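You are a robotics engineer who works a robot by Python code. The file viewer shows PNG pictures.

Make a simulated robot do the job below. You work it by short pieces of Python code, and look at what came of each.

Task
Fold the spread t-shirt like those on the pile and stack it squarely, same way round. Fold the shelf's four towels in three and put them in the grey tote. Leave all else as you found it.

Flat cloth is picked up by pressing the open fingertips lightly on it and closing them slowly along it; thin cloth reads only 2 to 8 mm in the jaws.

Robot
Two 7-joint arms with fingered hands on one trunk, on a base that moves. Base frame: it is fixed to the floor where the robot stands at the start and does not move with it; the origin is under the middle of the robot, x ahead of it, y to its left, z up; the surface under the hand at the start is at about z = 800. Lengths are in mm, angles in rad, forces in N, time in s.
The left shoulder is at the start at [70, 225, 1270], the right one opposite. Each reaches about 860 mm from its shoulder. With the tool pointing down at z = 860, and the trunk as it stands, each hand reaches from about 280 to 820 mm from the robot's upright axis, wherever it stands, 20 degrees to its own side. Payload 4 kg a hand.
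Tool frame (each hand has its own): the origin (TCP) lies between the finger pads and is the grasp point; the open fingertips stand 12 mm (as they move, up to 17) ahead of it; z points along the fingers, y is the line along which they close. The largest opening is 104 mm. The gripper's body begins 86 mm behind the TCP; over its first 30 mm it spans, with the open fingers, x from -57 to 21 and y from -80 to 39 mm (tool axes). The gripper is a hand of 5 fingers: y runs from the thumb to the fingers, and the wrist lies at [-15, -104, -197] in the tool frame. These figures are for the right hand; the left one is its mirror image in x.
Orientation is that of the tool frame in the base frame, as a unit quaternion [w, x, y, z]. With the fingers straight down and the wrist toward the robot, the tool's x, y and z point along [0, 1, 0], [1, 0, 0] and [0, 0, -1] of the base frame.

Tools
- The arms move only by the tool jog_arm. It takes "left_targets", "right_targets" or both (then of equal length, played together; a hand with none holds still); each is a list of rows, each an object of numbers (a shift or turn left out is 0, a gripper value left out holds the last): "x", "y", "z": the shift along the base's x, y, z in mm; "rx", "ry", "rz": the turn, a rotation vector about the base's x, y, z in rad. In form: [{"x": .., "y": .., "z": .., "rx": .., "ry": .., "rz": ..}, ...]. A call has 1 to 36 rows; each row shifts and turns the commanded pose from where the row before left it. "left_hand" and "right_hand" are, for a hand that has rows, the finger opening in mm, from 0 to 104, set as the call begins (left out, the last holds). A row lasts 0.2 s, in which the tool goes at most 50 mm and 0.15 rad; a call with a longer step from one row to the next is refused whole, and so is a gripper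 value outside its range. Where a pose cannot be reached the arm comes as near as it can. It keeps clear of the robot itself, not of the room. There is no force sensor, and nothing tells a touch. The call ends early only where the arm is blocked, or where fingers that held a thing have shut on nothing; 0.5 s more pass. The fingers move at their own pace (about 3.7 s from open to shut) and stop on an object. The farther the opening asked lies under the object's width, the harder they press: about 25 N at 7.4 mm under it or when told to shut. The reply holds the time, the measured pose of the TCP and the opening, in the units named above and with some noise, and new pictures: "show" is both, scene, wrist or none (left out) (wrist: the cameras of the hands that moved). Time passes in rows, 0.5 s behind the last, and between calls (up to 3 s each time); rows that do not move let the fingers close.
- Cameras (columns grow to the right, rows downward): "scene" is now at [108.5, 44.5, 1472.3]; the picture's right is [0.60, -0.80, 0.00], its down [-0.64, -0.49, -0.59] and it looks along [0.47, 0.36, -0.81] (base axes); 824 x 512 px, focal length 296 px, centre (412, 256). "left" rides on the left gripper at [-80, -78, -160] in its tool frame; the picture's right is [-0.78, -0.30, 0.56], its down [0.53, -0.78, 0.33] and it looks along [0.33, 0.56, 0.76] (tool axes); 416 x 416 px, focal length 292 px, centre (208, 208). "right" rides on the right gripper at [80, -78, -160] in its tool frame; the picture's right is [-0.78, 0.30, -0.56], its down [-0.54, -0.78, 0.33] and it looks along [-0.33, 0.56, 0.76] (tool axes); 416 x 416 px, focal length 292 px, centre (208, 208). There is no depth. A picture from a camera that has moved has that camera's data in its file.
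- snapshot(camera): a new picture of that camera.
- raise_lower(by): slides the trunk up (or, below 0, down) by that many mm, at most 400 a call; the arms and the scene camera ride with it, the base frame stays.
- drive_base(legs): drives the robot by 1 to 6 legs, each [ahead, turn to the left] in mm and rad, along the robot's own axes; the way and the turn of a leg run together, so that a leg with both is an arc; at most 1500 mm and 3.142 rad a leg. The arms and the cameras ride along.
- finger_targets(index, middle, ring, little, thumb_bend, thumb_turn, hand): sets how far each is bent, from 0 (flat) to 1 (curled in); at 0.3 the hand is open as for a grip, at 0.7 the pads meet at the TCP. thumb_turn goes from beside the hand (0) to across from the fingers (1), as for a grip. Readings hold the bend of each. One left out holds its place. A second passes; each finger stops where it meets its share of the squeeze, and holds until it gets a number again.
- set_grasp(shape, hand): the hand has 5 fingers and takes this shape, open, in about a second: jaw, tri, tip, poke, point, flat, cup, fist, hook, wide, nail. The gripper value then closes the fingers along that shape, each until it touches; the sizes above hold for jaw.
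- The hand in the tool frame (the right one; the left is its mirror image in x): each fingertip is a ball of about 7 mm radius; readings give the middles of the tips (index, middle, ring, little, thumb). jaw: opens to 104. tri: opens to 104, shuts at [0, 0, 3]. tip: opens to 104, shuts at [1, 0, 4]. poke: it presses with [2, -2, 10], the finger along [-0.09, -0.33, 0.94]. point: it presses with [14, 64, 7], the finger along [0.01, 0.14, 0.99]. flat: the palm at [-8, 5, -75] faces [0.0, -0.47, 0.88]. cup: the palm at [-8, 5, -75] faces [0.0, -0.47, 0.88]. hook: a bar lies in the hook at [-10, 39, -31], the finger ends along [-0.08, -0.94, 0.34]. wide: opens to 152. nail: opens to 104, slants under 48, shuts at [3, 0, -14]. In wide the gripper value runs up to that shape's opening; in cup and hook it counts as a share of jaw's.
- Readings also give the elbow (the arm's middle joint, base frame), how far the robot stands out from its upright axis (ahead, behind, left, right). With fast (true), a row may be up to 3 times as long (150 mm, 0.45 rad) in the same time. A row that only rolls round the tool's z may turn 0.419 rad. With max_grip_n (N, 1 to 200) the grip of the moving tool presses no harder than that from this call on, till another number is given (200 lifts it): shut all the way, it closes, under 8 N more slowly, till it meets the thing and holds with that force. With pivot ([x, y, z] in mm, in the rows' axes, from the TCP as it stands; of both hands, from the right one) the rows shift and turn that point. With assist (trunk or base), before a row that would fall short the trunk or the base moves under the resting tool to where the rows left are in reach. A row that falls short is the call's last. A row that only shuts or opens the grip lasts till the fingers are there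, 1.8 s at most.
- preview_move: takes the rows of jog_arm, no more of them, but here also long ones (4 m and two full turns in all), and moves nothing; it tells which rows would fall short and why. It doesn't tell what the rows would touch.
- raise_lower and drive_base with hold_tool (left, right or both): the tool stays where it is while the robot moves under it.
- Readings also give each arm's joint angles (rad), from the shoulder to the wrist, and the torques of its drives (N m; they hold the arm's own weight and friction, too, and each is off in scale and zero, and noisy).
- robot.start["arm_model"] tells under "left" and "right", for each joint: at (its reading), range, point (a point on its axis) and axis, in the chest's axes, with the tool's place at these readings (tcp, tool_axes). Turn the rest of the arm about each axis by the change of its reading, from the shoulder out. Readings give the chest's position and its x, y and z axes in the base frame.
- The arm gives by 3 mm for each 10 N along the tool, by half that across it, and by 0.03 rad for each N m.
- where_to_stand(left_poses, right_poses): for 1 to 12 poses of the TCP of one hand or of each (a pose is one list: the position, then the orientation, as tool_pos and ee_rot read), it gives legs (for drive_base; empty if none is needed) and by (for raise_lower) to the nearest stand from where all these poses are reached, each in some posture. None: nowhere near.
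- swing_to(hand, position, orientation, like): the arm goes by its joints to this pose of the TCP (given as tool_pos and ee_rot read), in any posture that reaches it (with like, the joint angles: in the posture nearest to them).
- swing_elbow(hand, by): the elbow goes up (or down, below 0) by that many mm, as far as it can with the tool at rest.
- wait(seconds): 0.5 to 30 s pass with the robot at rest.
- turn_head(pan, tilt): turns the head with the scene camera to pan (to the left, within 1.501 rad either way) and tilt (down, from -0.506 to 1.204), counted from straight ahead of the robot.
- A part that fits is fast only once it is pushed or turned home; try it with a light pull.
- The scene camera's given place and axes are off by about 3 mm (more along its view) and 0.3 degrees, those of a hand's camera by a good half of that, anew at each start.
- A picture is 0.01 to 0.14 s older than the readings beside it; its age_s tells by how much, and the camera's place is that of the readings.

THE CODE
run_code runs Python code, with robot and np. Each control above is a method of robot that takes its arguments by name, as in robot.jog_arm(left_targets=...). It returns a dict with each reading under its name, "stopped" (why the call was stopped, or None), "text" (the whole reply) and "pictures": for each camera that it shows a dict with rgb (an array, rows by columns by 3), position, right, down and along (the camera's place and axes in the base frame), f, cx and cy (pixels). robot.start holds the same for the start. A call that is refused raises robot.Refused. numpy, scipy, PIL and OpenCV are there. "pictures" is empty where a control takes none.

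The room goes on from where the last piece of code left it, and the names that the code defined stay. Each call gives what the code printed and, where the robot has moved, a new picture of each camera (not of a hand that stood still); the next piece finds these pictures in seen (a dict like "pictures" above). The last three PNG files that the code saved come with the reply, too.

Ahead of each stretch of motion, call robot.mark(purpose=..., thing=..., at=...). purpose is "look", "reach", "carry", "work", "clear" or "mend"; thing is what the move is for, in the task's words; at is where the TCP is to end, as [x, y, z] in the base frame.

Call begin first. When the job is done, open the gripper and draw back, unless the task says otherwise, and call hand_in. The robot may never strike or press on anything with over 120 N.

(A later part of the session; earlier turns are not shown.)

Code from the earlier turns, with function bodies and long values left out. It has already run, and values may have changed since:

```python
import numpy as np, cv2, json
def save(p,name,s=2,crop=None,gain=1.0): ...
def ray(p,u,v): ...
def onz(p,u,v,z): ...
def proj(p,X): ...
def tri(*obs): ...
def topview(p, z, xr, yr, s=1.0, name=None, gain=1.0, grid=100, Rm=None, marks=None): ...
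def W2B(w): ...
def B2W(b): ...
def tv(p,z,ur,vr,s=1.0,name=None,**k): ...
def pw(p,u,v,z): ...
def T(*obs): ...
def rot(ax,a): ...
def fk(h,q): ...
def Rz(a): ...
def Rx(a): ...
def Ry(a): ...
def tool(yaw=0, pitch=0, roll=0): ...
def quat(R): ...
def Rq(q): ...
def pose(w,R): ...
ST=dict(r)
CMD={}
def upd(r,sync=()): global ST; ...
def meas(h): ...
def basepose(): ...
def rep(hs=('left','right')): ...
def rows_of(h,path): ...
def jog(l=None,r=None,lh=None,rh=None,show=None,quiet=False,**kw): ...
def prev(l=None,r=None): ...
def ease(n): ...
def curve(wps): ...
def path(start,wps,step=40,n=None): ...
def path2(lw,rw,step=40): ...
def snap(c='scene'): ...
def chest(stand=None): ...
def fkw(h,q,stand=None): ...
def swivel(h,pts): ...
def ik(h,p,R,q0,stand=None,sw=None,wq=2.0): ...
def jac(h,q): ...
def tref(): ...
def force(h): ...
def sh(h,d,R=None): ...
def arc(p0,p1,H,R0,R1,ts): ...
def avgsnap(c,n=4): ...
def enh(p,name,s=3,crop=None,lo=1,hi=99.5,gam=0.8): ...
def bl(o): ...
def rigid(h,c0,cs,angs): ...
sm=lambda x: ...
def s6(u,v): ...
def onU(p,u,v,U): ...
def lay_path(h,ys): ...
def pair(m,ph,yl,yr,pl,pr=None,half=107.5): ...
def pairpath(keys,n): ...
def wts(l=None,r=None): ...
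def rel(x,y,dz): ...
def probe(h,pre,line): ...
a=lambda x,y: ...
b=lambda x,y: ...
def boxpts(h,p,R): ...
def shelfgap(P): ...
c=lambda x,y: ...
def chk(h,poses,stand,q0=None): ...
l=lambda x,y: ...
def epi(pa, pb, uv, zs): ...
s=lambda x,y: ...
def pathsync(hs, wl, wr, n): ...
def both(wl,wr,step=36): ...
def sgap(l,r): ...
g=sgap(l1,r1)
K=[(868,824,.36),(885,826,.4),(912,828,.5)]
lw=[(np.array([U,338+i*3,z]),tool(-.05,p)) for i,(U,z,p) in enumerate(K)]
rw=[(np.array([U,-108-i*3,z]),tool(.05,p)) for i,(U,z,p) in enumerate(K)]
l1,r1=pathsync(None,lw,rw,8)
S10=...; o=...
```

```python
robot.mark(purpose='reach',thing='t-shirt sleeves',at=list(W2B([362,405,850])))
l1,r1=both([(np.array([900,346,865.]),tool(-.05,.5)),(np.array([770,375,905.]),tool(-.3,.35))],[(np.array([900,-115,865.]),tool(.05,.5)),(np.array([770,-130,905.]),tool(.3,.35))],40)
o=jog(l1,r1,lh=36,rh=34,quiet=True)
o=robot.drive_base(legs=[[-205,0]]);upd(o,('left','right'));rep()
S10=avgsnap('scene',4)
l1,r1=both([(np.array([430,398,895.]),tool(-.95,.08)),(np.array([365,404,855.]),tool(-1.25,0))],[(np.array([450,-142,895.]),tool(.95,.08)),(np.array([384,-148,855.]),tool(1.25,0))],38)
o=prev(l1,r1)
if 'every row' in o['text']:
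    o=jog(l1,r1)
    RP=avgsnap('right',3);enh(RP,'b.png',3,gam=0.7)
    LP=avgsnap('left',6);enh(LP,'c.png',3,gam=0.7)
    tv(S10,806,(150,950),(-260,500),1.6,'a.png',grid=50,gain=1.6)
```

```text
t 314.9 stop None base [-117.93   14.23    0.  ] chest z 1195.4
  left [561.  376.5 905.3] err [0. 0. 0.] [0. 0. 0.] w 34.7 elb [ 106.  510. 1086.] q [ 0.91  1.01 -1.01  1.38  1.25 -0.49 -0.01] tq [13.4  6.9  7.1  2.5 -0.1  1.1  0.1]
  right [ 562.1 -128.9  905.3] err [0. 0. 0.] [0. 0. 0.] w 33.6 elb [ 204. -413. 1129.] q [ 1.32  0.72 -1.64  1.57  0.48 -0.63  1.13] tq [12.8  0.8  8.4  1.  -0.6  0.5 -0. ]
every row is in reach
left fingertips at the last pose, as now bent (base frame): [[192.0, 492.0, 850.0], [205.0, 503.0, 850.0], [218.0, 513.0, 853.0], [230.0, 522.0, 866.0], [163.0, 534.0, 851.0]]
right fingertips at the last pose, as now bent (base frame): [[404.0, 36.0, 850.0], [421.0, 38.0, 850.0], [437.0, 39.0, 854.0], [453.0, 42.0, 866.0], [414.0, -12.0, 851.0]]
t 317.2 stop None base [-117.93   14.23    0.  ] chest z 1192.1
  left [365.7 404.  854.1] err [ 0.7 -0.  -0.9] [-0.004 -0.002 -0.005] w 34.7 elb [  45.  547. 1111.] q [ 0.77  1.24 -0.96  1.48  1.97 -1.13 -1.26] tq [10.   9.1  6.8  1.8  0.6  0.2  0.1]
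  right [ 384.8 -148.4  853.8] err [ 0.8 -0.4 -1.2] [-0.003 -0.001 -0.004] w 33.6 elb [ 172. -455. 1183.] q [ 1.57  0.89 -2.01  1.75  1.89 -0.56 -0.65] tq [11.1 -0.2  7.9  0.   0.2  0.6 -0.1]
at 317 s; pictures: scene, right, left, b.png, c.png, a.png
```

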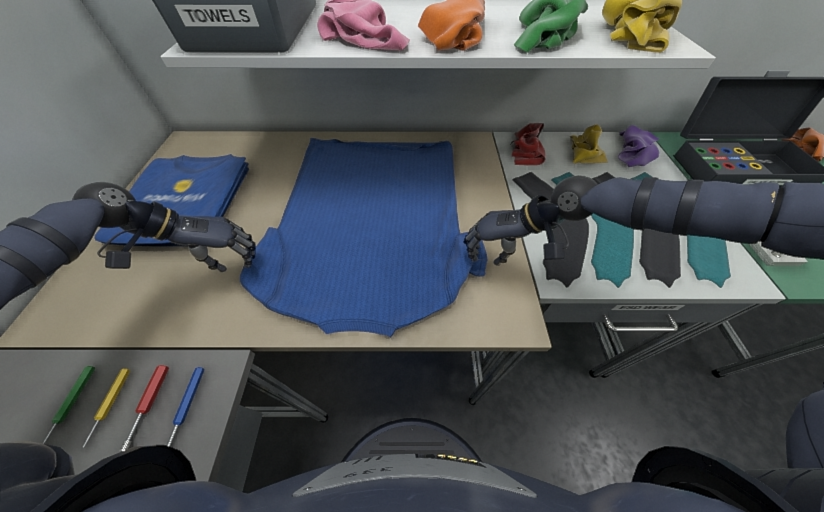

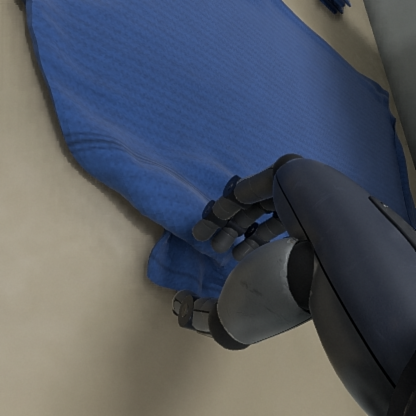

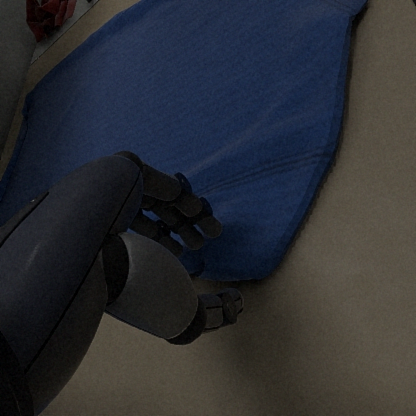

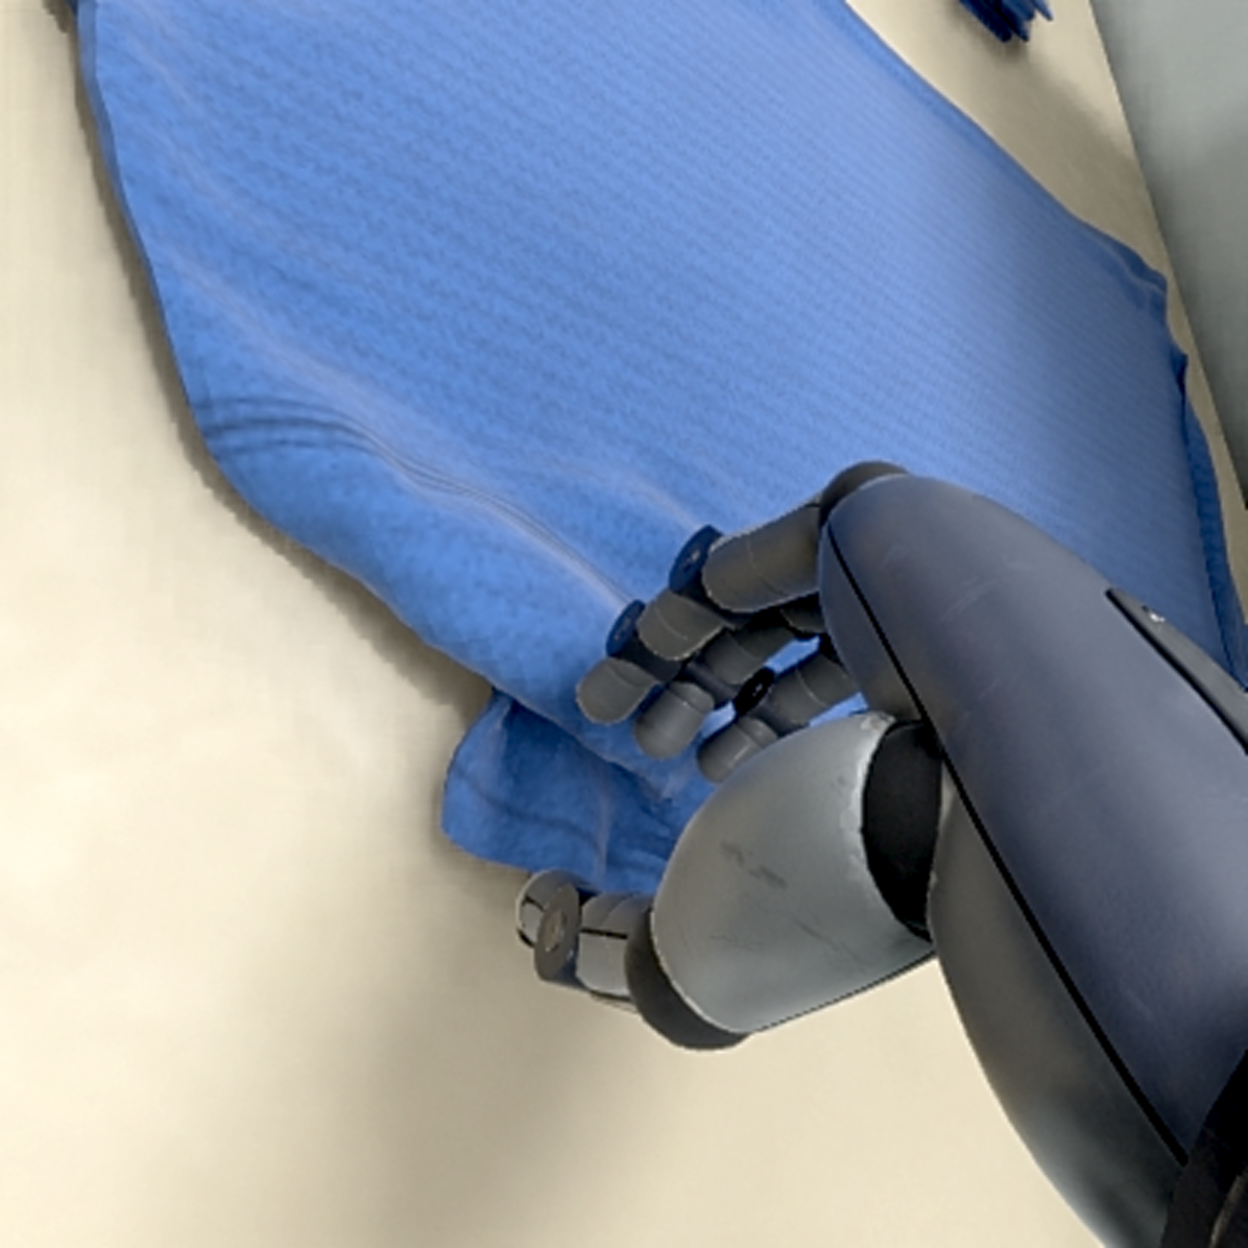

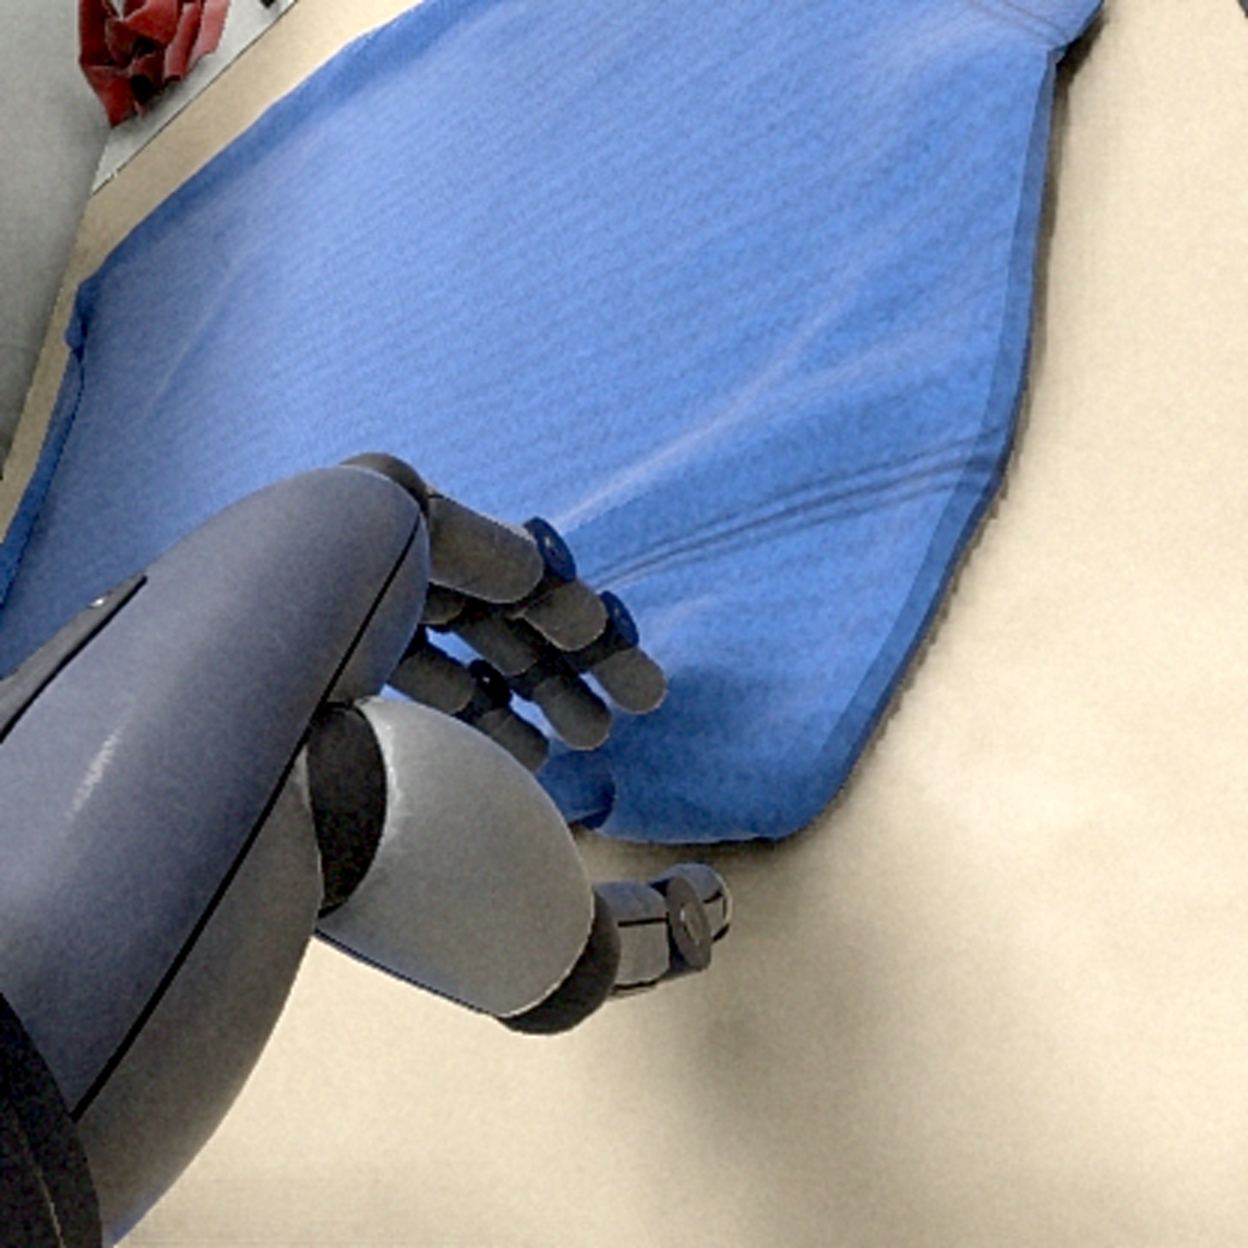

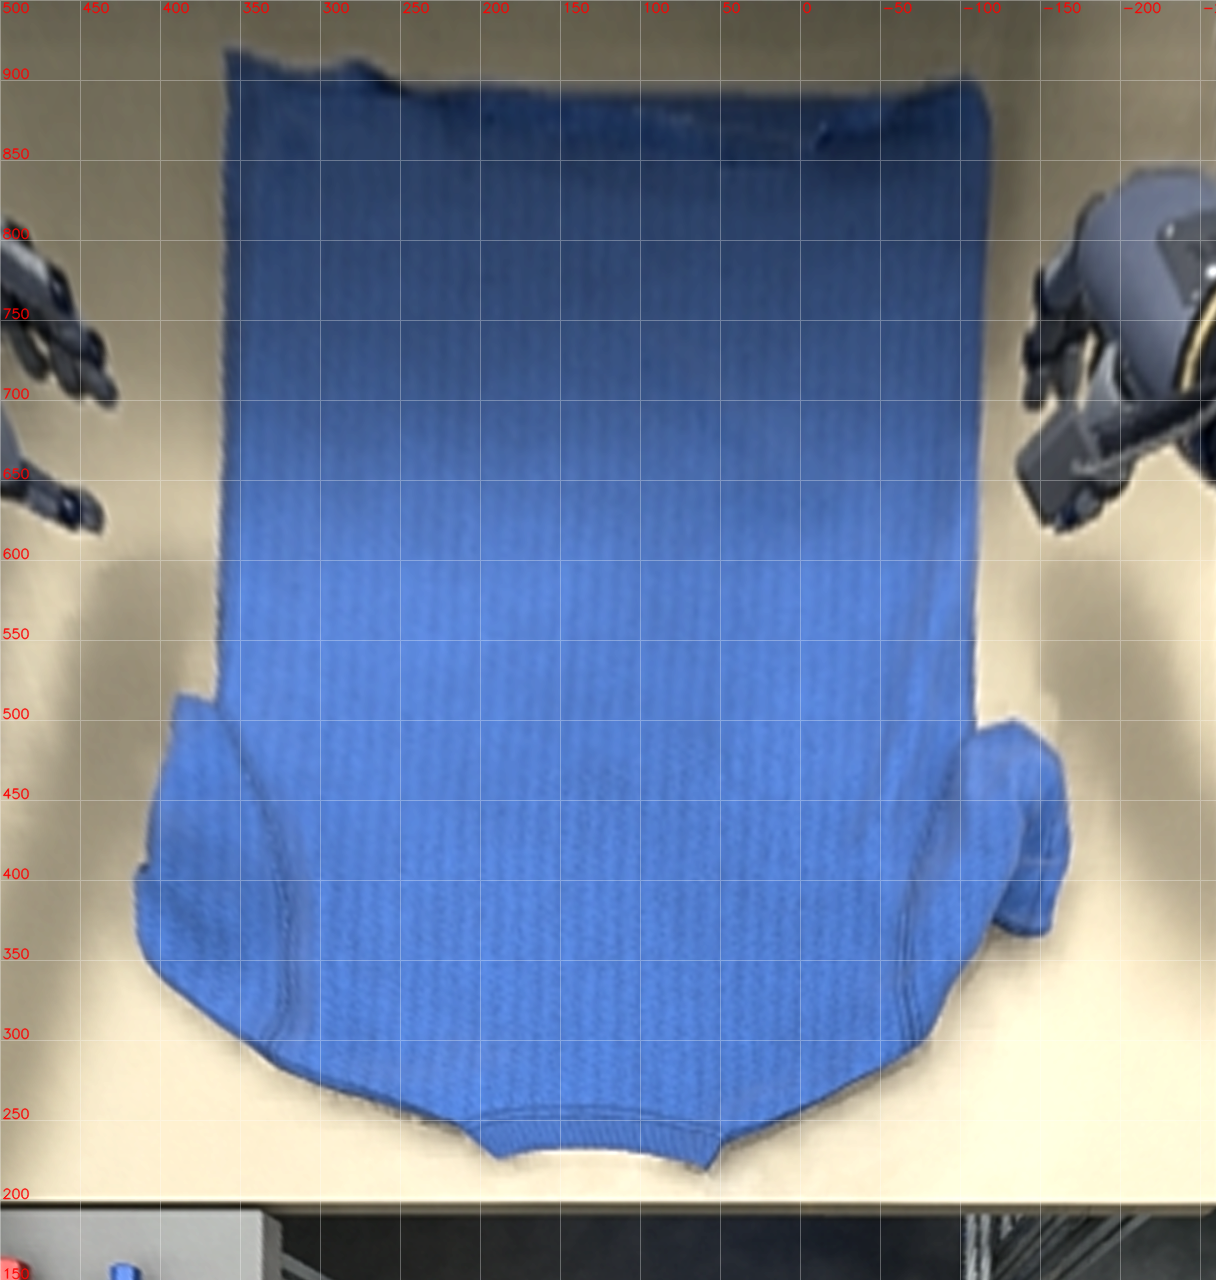

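```python
l1,r1=pathsync(None,[(np.array([371,409,830.]),tool(-1.42,0)),(np.array([372,410,813.5]),tool(-1.45,0))],[(np.array([385,-158,830.]),tool(1.55,0)),(np.array([385,-159,811.3]),tool(1.6,0))],5)
o=prev(l1,r1)
if 'every row' in o['text']:
    o=jog(l1,r1)
    o=jog([CMD['left']]*2,[CMD['right']]*2,lh=0,rh=0)
    for h in ('right','left'): print(h,ST[h+'_bend'],ST[h+'_fingertips'])
    robot.mark(purpose='work',thing='t-shirt sleeves',at=list(W2B([360,408,870])))
    l1,r1=both([(np.array([368,408,840.]),tool(-1.45,0.05)),(np.array([358,404,868.]),tool(-1.4,0.15))],[(np.array([380,-178,845.]),tool(1.55,0.05)),(np.array([362,-222,875.]),tool(1.45,0.15))],22)
    o=jog(l1,r1)
    S10=avgsnap('scene',3);enh(S10,'c.png',4,crop=(190,120,560,360),gam=0.7)
```

```text
every row is in reach
left fingertips at the last pose, as now bent (base frame): [[191.0, 498.0, 809.0], [206.0, 506.0, 809.0], [221.0, 514.0, 812.0], [235.0, 520.0, 825.0], [171.0, 545.0, 810.0]]
right fingertips at the last pose, as now bent (base frame): [[402.0, 23.0, 807.0], [417.0, 30.0, 807.0], [432.0, 36.0, 811.0], [445.0, 45.0, 823.0], [427.0, -20.0, 808.0]]
t 318.6 stop None base [-117.93   14.23    0.  ] chest z 1196.0
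  left [372.7 409.3 815.5] err [ 0.7 -0.7  2. ] [-0.003 -0.006  0.002] w 34.9 elb [  73.  527. 1087.] q [ 0.78  1.1  -0.98  1.27  1.96 -1.25 -1.54] tq [ 8.9  8.4  3.9  1.4  0.1 -0.1 -0. ]
  right [ 385.8 -159.   812.5] err [0.8 0.  1.2] [ 0.003 -0.005  0.003] w 33.9 elb [ 183. -438. 1140.] q [ 1.36  0.82 -1.84  1.51  2.12 -0.81 -1.26] tq [10.5  1.8  6.2  1.1  0.  -0.1 -0. ]
t 321.2 stop None base [-117.93   14.23    0.  ] chest z 1195.7
  left [372.5 409.2 815.2] err [ 0.5 -0.8  1.7] [-0.001 -0.004  0.002] w 0.0 elb [  73.  527. 1087.] q [ 0.78  1.1  -0.98  1.28  1.96 -1.25 -1.53] tq [ 8.3  8.9  5.   1.4  0.1  0.2 -0.1]
  right [ 385.4 -158.9  812.7] err [0.4 0.1 1.4] [-0.001 -0.004  0.005] w 0.0 elb [ 183. -438. 1140.] q [ 1.36  0.82 -1.84  1.51  2.12 -0.81 -1.26] tq [10.7  1.   6.1  0.7 -0.1  0.4 -0. ]
right [0.7, 0.71, 0.72, 0.72, 0.7, 1.0] [[6.0, 2.0, 4.2], [-12.2, 2.7, 4.5], [-27.5, 0.3, 1.0], [-42.7, 1.5, -13.4], [-2.0, 1.6, 2.4]]
left [0.7, 0.72, 0.72, 0.72, 0.7, 1.0] [[-7.1, 3.1, 4.3], [12.9, -1.7, 4.7], [26.9, -0.2, -0.1], [43.5, 2.3, -12.5], [2.3, 2.0, 1.5]]
t 322.9 stop None base [-117.93   14.23    0.  ] chest z 1195.5
  left [359.2 403.6 867.4] err [ 1.2 -0.4 -0.6] [ 0.004 -0.     0.003] w 0.0 elb [  46.  544. 1106.] q [ 0.73  1.21 -0.89  1.38  2.14 -1.26 -1.52] tq [9.9 9.6 6.6 1.3 0.9 0.1 0. ]
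  right [ 362.5 -221.8  874.2] err [ 0.5  0.2 -0.8] [-0.006  0.001 -0.001] w 0.0 elb [ 108. -499. 1162.] q [ 1.38  1.12 -1.76  1.68  2.26 -0.83 -1.31] tq [ 9.6  1.2  7.6  0.7  0.4  0.2 -0. ]
at 323 s; pictures: scene, right, left, c.png
```

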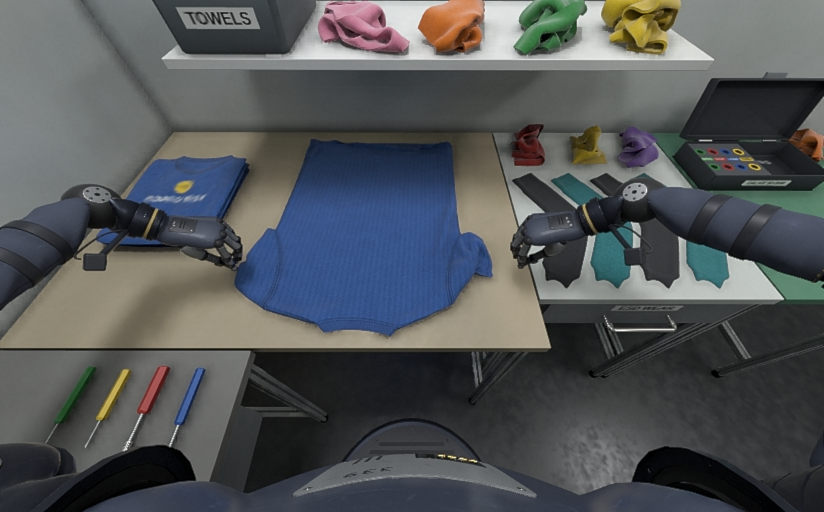

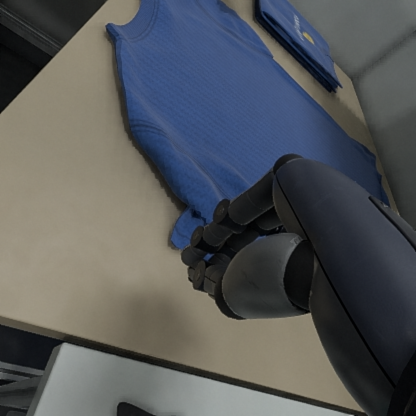

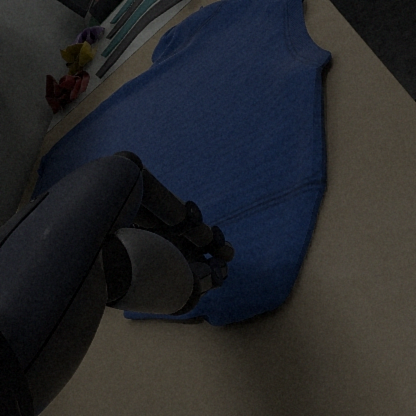

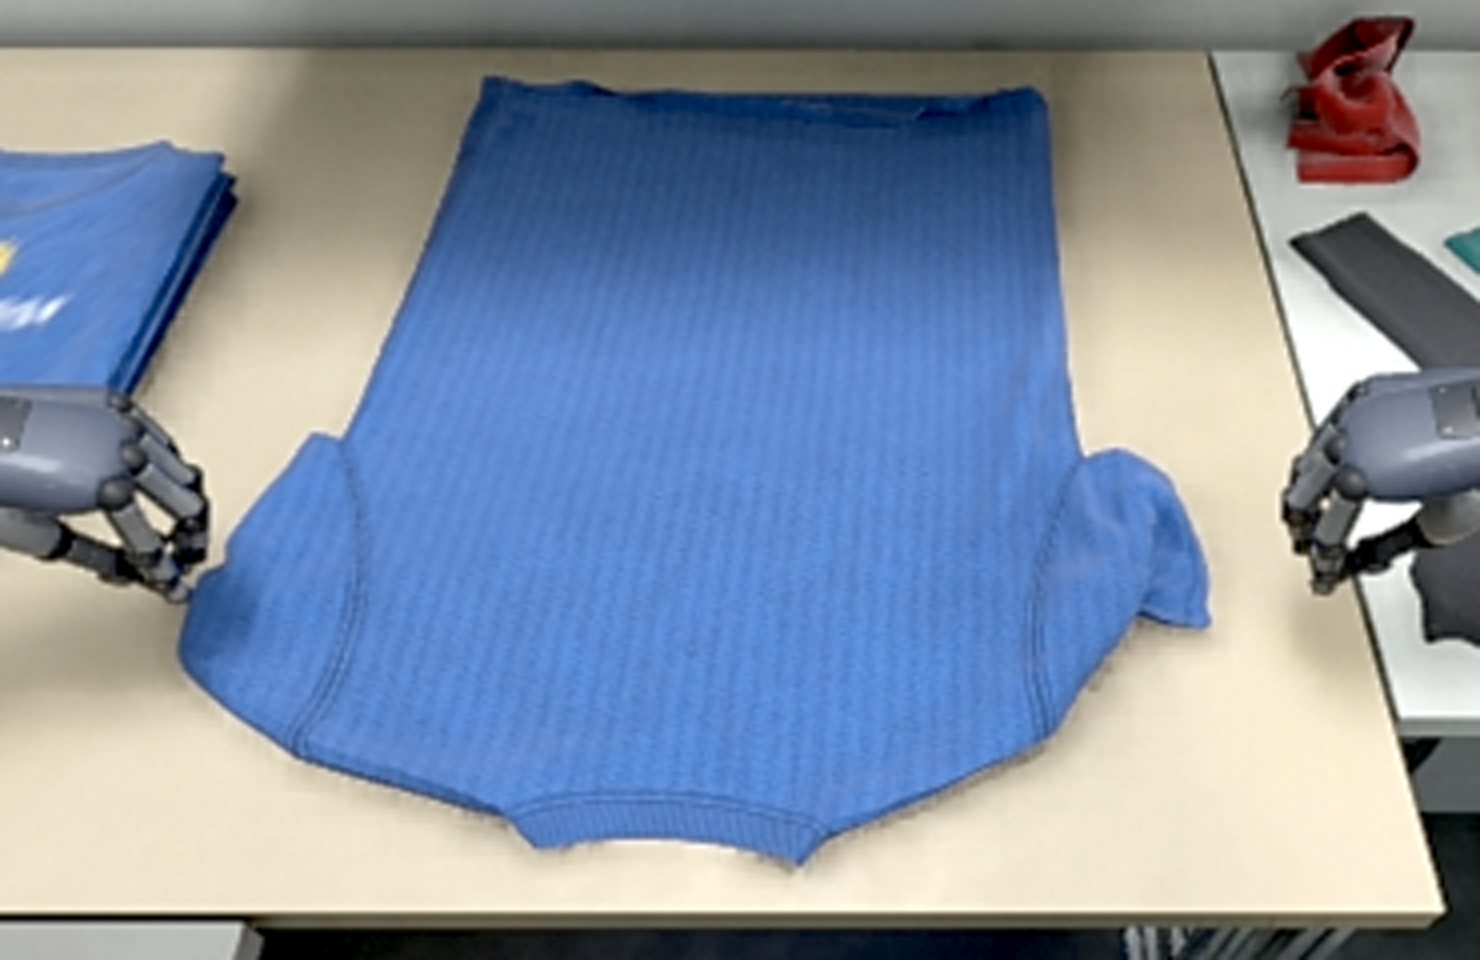

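```python
S10=avgsnap('scene',5)
tv(S10,806,(280,540),(-240,-40),4,'a.png',grid=20,gain=1.7)
tv(S10,812,(260,540),(280,480),4,'b.png',grid=20,gain=1.7)
```

```text
at 323 s; pictures: a.png, b.png
```

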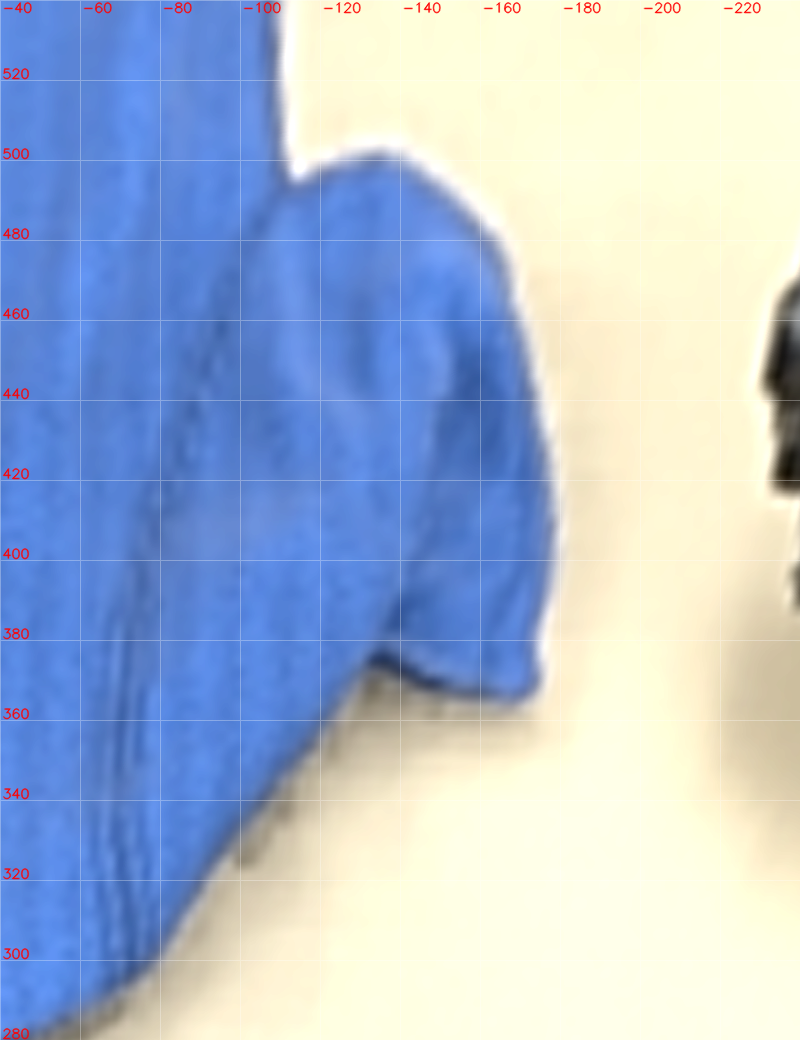

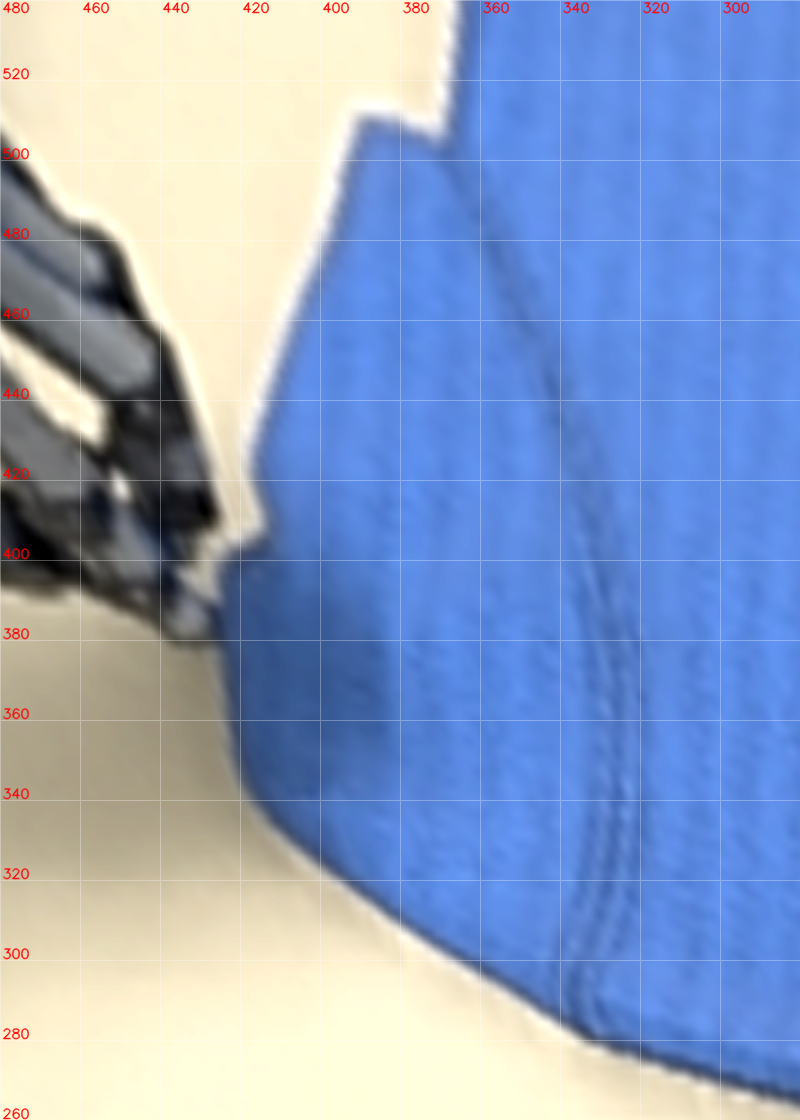

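```python
robot.mark(purpose='mend',thing='t-shirt sleeves',at=list(W2B([400,-162,811])))
l1,r1=both([(np.array([364,390,850.]),tool(-1.5,0.0)),(np.array([366,386,835.]),tool(-1.5,0)),(np.array([366,386,812.8]),tool(-1.5,0))],[(np.array([396,-168,850.]),tool(.05,0)),(np.array([400,-163,835.]),tool(-.05,0)),(np.array([400,-162,811.]),tool(-.05,0))],45)
l1=l1[:-1]+[(l1[-1][0]+[0,0,7],l1[-1][1]),l1[-1]];r1=r1[:-1]+[(r1[-1][0]+[0,0,7],r1[-1][1]),r1[-1]]
print(len(l1),[round(x[0][2]) for x in r1])
o=prev(l1,r1)
if 'every row' in o['text']:
    o=jog(l1,r1,lh=36,rh=36)
    RP=avgsnap('right',3);enh(RP,'b.png',4,crop=(80,150,330,380),gam=0.7)
    LP=avgsnap('left',6);enh(LP,'c.png',4,crop=(86,150,336,380),gam=0.7)
```

```text
14 [875, 875, 874, 873, 872, 869, 867, 863, 859, 855, 849, 828, 818, 811]
every row is in reach
left fingertips at the last pose, as now bent (base frame): [[184.0, 491.0, 807.0], [200.0, 502.0, 808.0], [214.0, 507.0, 812.0], [229.0, 512.0, 824.0], [187.0, 502.0, 810.0]]
right fingertips at the last pose, as now bent (base frame): [[433.0, 14.0, 806.0], [439.0, -3.0, 806.0], [445.0, -18.0, 809.0], [452.0, -32.0, 823.0], [430.0, 4.0, 808.0]]
t 326.4 stop None base [-117.93   14.23    0.  ] chest z 1196.0
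  left [367.2 385.7 815. ] err [ 1.2 -0.3  2.2] [0.    0.    0.005] w 33.9 elb [  75.  524. 1082.] q [ 0.76  1.09 -0.96  1.34  1.92 -1.26 -1.5 ] tq [8.4 7.2 4.4 1.6 0.2 0.2 0. ]
  right [ 400.8 -162.1  812.8] err [ 0.8 -0.1  1.8] [-0.002 -0.004 -0.001] w 37.4 elb [ 179. -437. 1121.] q [ 1.27  0.82 -1.82  1.94  0.5  -1.12  1.55] tq [ 9.1  1.3  5.8  1.4 -0.2  0.1 -0.1]
at 326 s; pictures: scene, right, left, b.png, c.png
```

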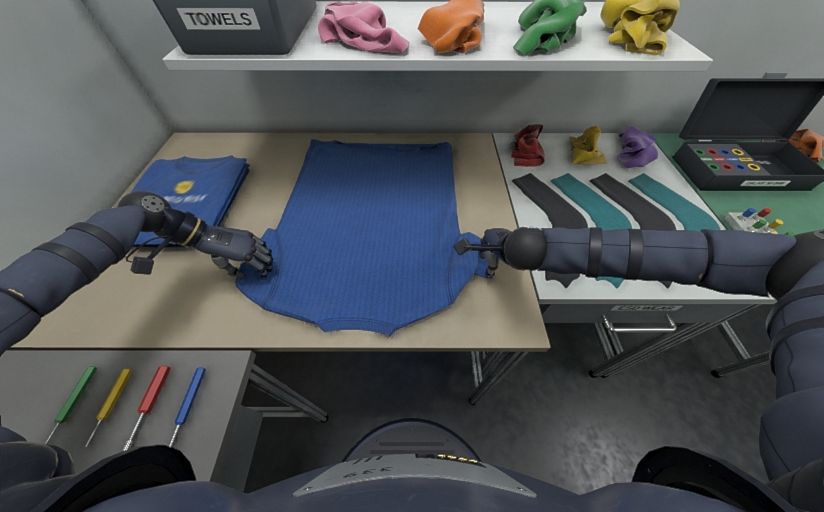

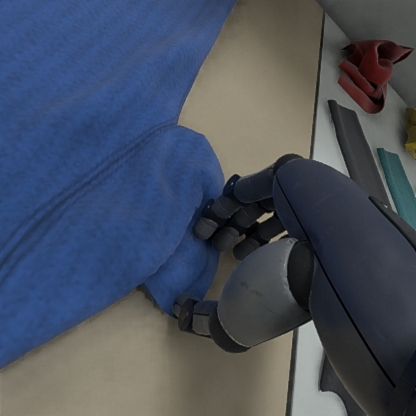

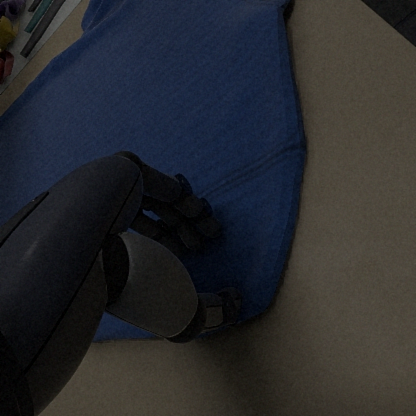

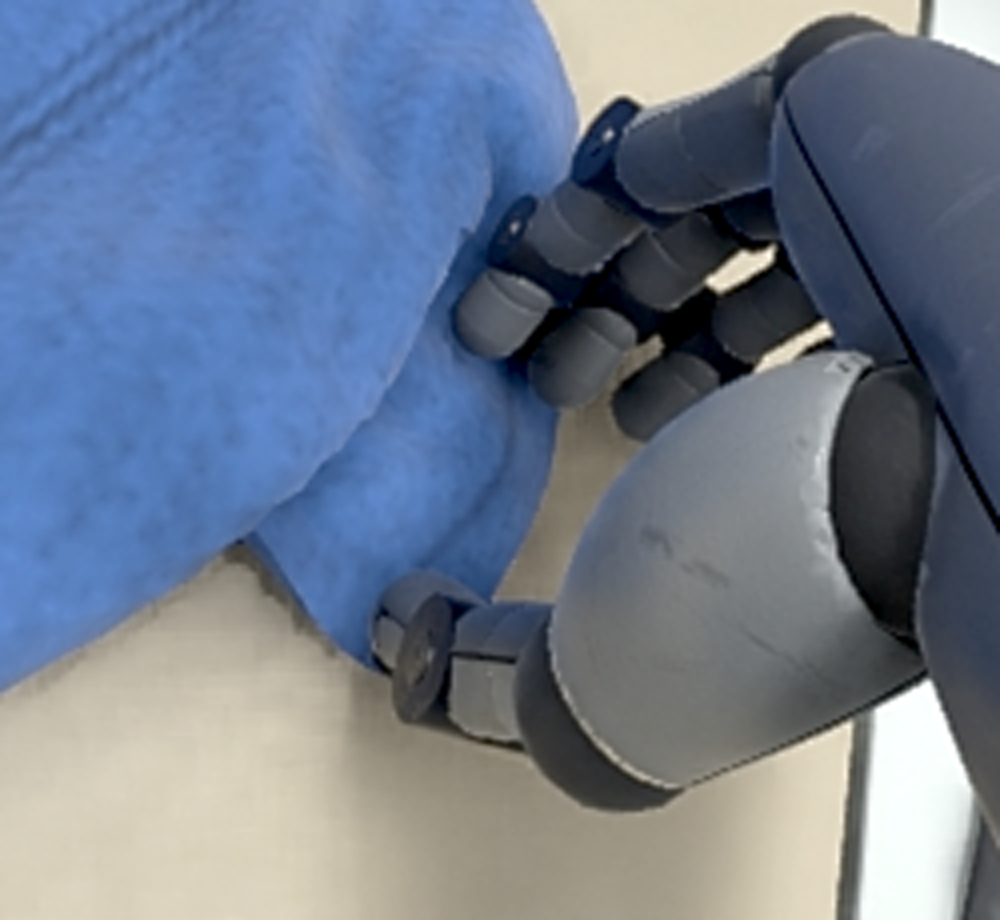

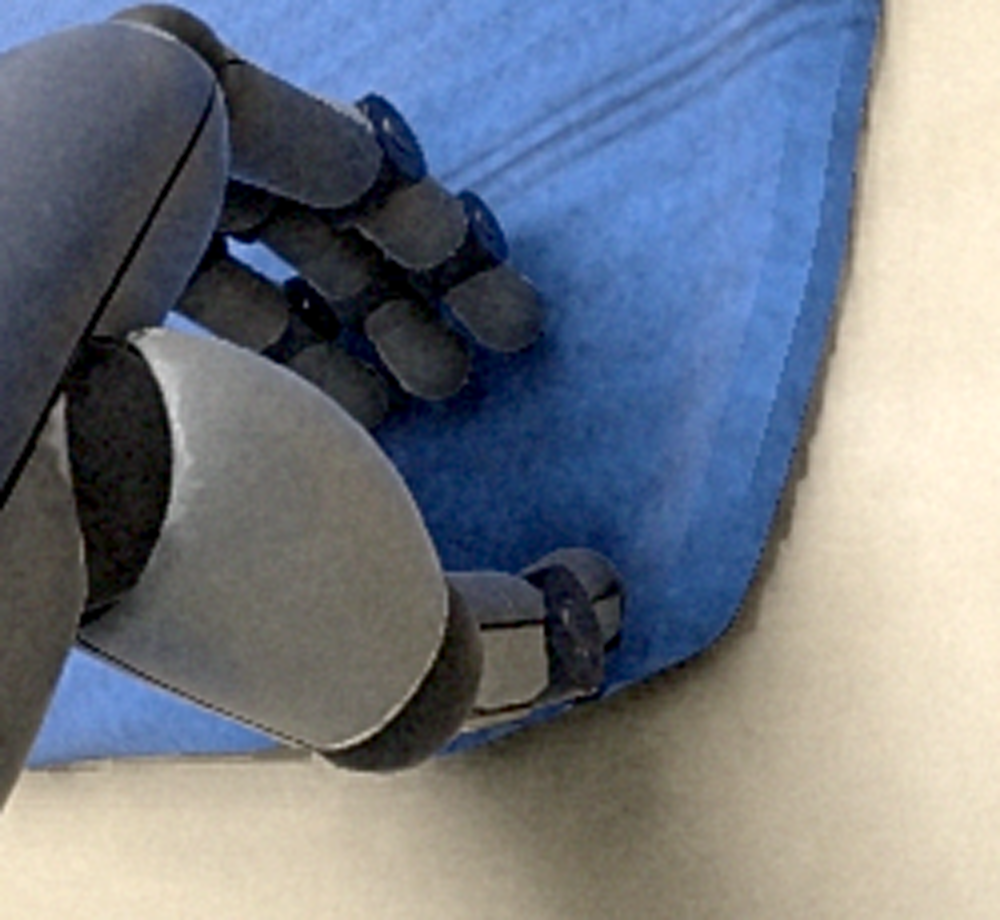

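```python
o=jog([CMD['left']]*2,[CMD['right']]*2,lh=0,rh=0)
for h in ('right','left'): print(h,ST[h+'_bend'],ST[h+'_fingertips'])
def held(h): 
    f=np.array(ST[h+'_fingertips']);return f[4,1]<-4 or f[0,1]>8
if held('left') and held('right'):
    robot.mark(purpose='work',thing='t-shirt sleeves',at=list(W2B([360,390,870])))
    l1,r1=both([(np.array([364,388,840.]),tool(-1.45,0.05)),(np.array([358,386,868.]),tool(-1.4,0.15))],[(np.array([392,-180,845.]),tool(0.05,0.05)),(np.array([372,-220,875.]),tool(.25,0.15))],22)
    o=jog(l1,r1)
S10=avgsnap('scene',3);enh(S10,'c.png',4,crop=(190,120,560,360),gam=0.7)
```

```text
t 329.0 stop None base [-117.93   14.23    0.  ] chest z 1195.8
  left [367.1 385.3 815.2] err [ 1.1 -0.7  2.4] [-0.    -0.002  0.003] w 0.0 elb [  75.  524. 1081.] q [ 0.76  1.09 -0.96  1.34  1.92 -1.26 -1.5 ] tq [ 8.2  7.6  4.4  1.4  0.3  0.1 -0. ]
  right [ 400.8 -161.9  813.9] err [0.8 0.1 2.9] [-0.001 -0.003 -0.001] w 0.0 elb [ 179. -437. 1121.] q [ 1.27  0.82 -1.82  1.94  0.5  -1.12  1.55] tq [ 9.   1.5  5.1  1.1 -0.2  0.  -0.1]
right [0.69, 0.7, 0.72, 0.72, 0.7, 1.0] [[6.6, 4.4, 4.8], [-10.3, 6.0, 5.3], [-28.0, 0.1, -0.1], [-43.3, 1.1, -11.9], [-0.2, -10.7, 3.9]]
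left [0.69, 0.7, 0.71, 0.72, 0.69, 1.0] [[-6.5, 3.8, 5.4], [10.4, 4.8, 3.8], [28.2, -0.6, 0.9], [42.4, 1.9, -12.3], [1.0, -9.1, 3.6]]
t 330.8 stop None base [-117.93   14.23    0.  ] chest z 1195.2
  left [359.1 385.9 867. ] err [ 1.1 -0.1 -1. ] [ 0.004 -0.     0.001] w 0.0 elb [  47.  544. 1105.] q [ 0.73  1.21 -0.9   1.43  2.13 -1.23 -1.47] tq [ 9.6 10.3  7.1  1.   0.7  0.  -0. ]
  right [ 372.5 -219.9  874.3] err [ 0.5  0.1 -0.7] [-0.003  0.005 -0.001] w 0.0 elb [  86. -509. 1161.] q [ 1.36  1.19 -1.83  2.17  0.44 -0.8   1.23] tq [ 8.1  1.4  7.   1.2 -0.5 -0.  -0.1]
at 331 s; pictures: scene, right, left, c.png
```

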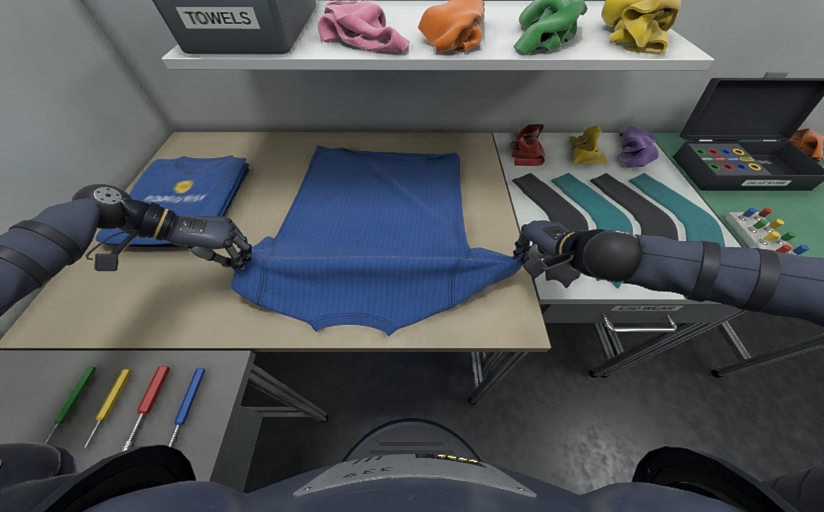

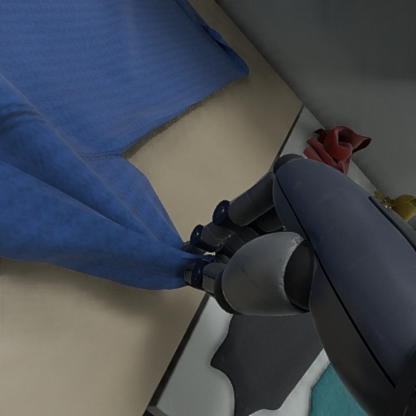

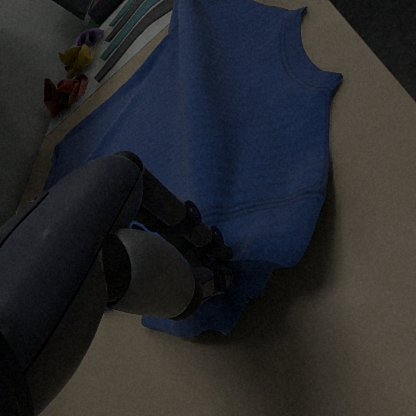

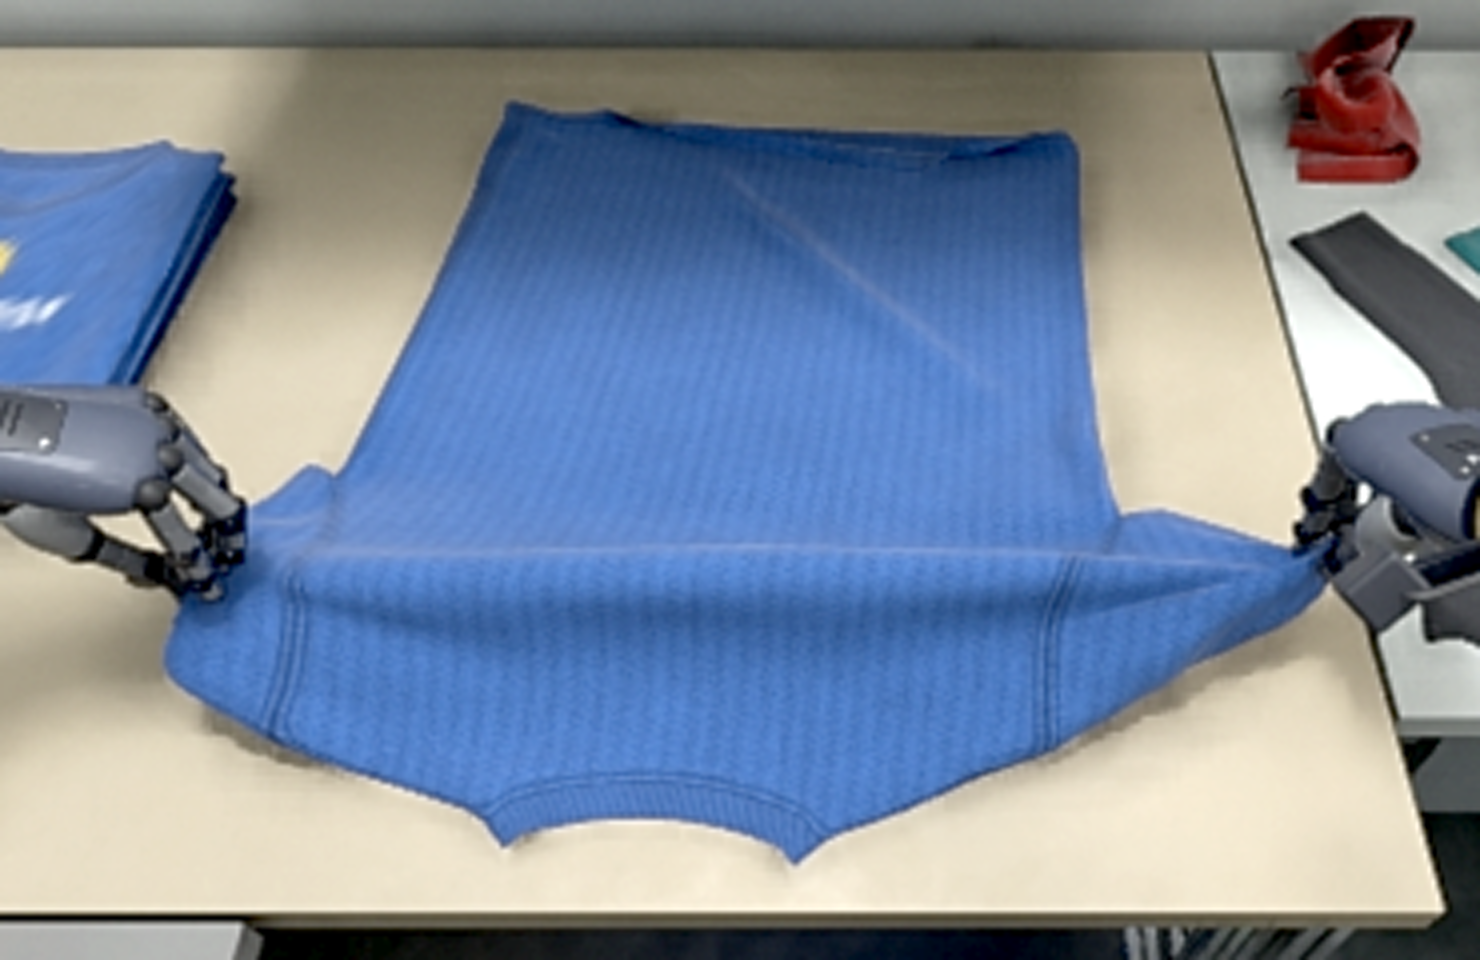

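```python
tv(S10,806,(150,950),(-280,500),1.6,'a.png',grid=50,gain=1.6)
LP=avgsnap('left',6);enh(LP,'b.png',3,gam=0.7)
```

```text
at 331 s; pictures: a.png, b.png
```

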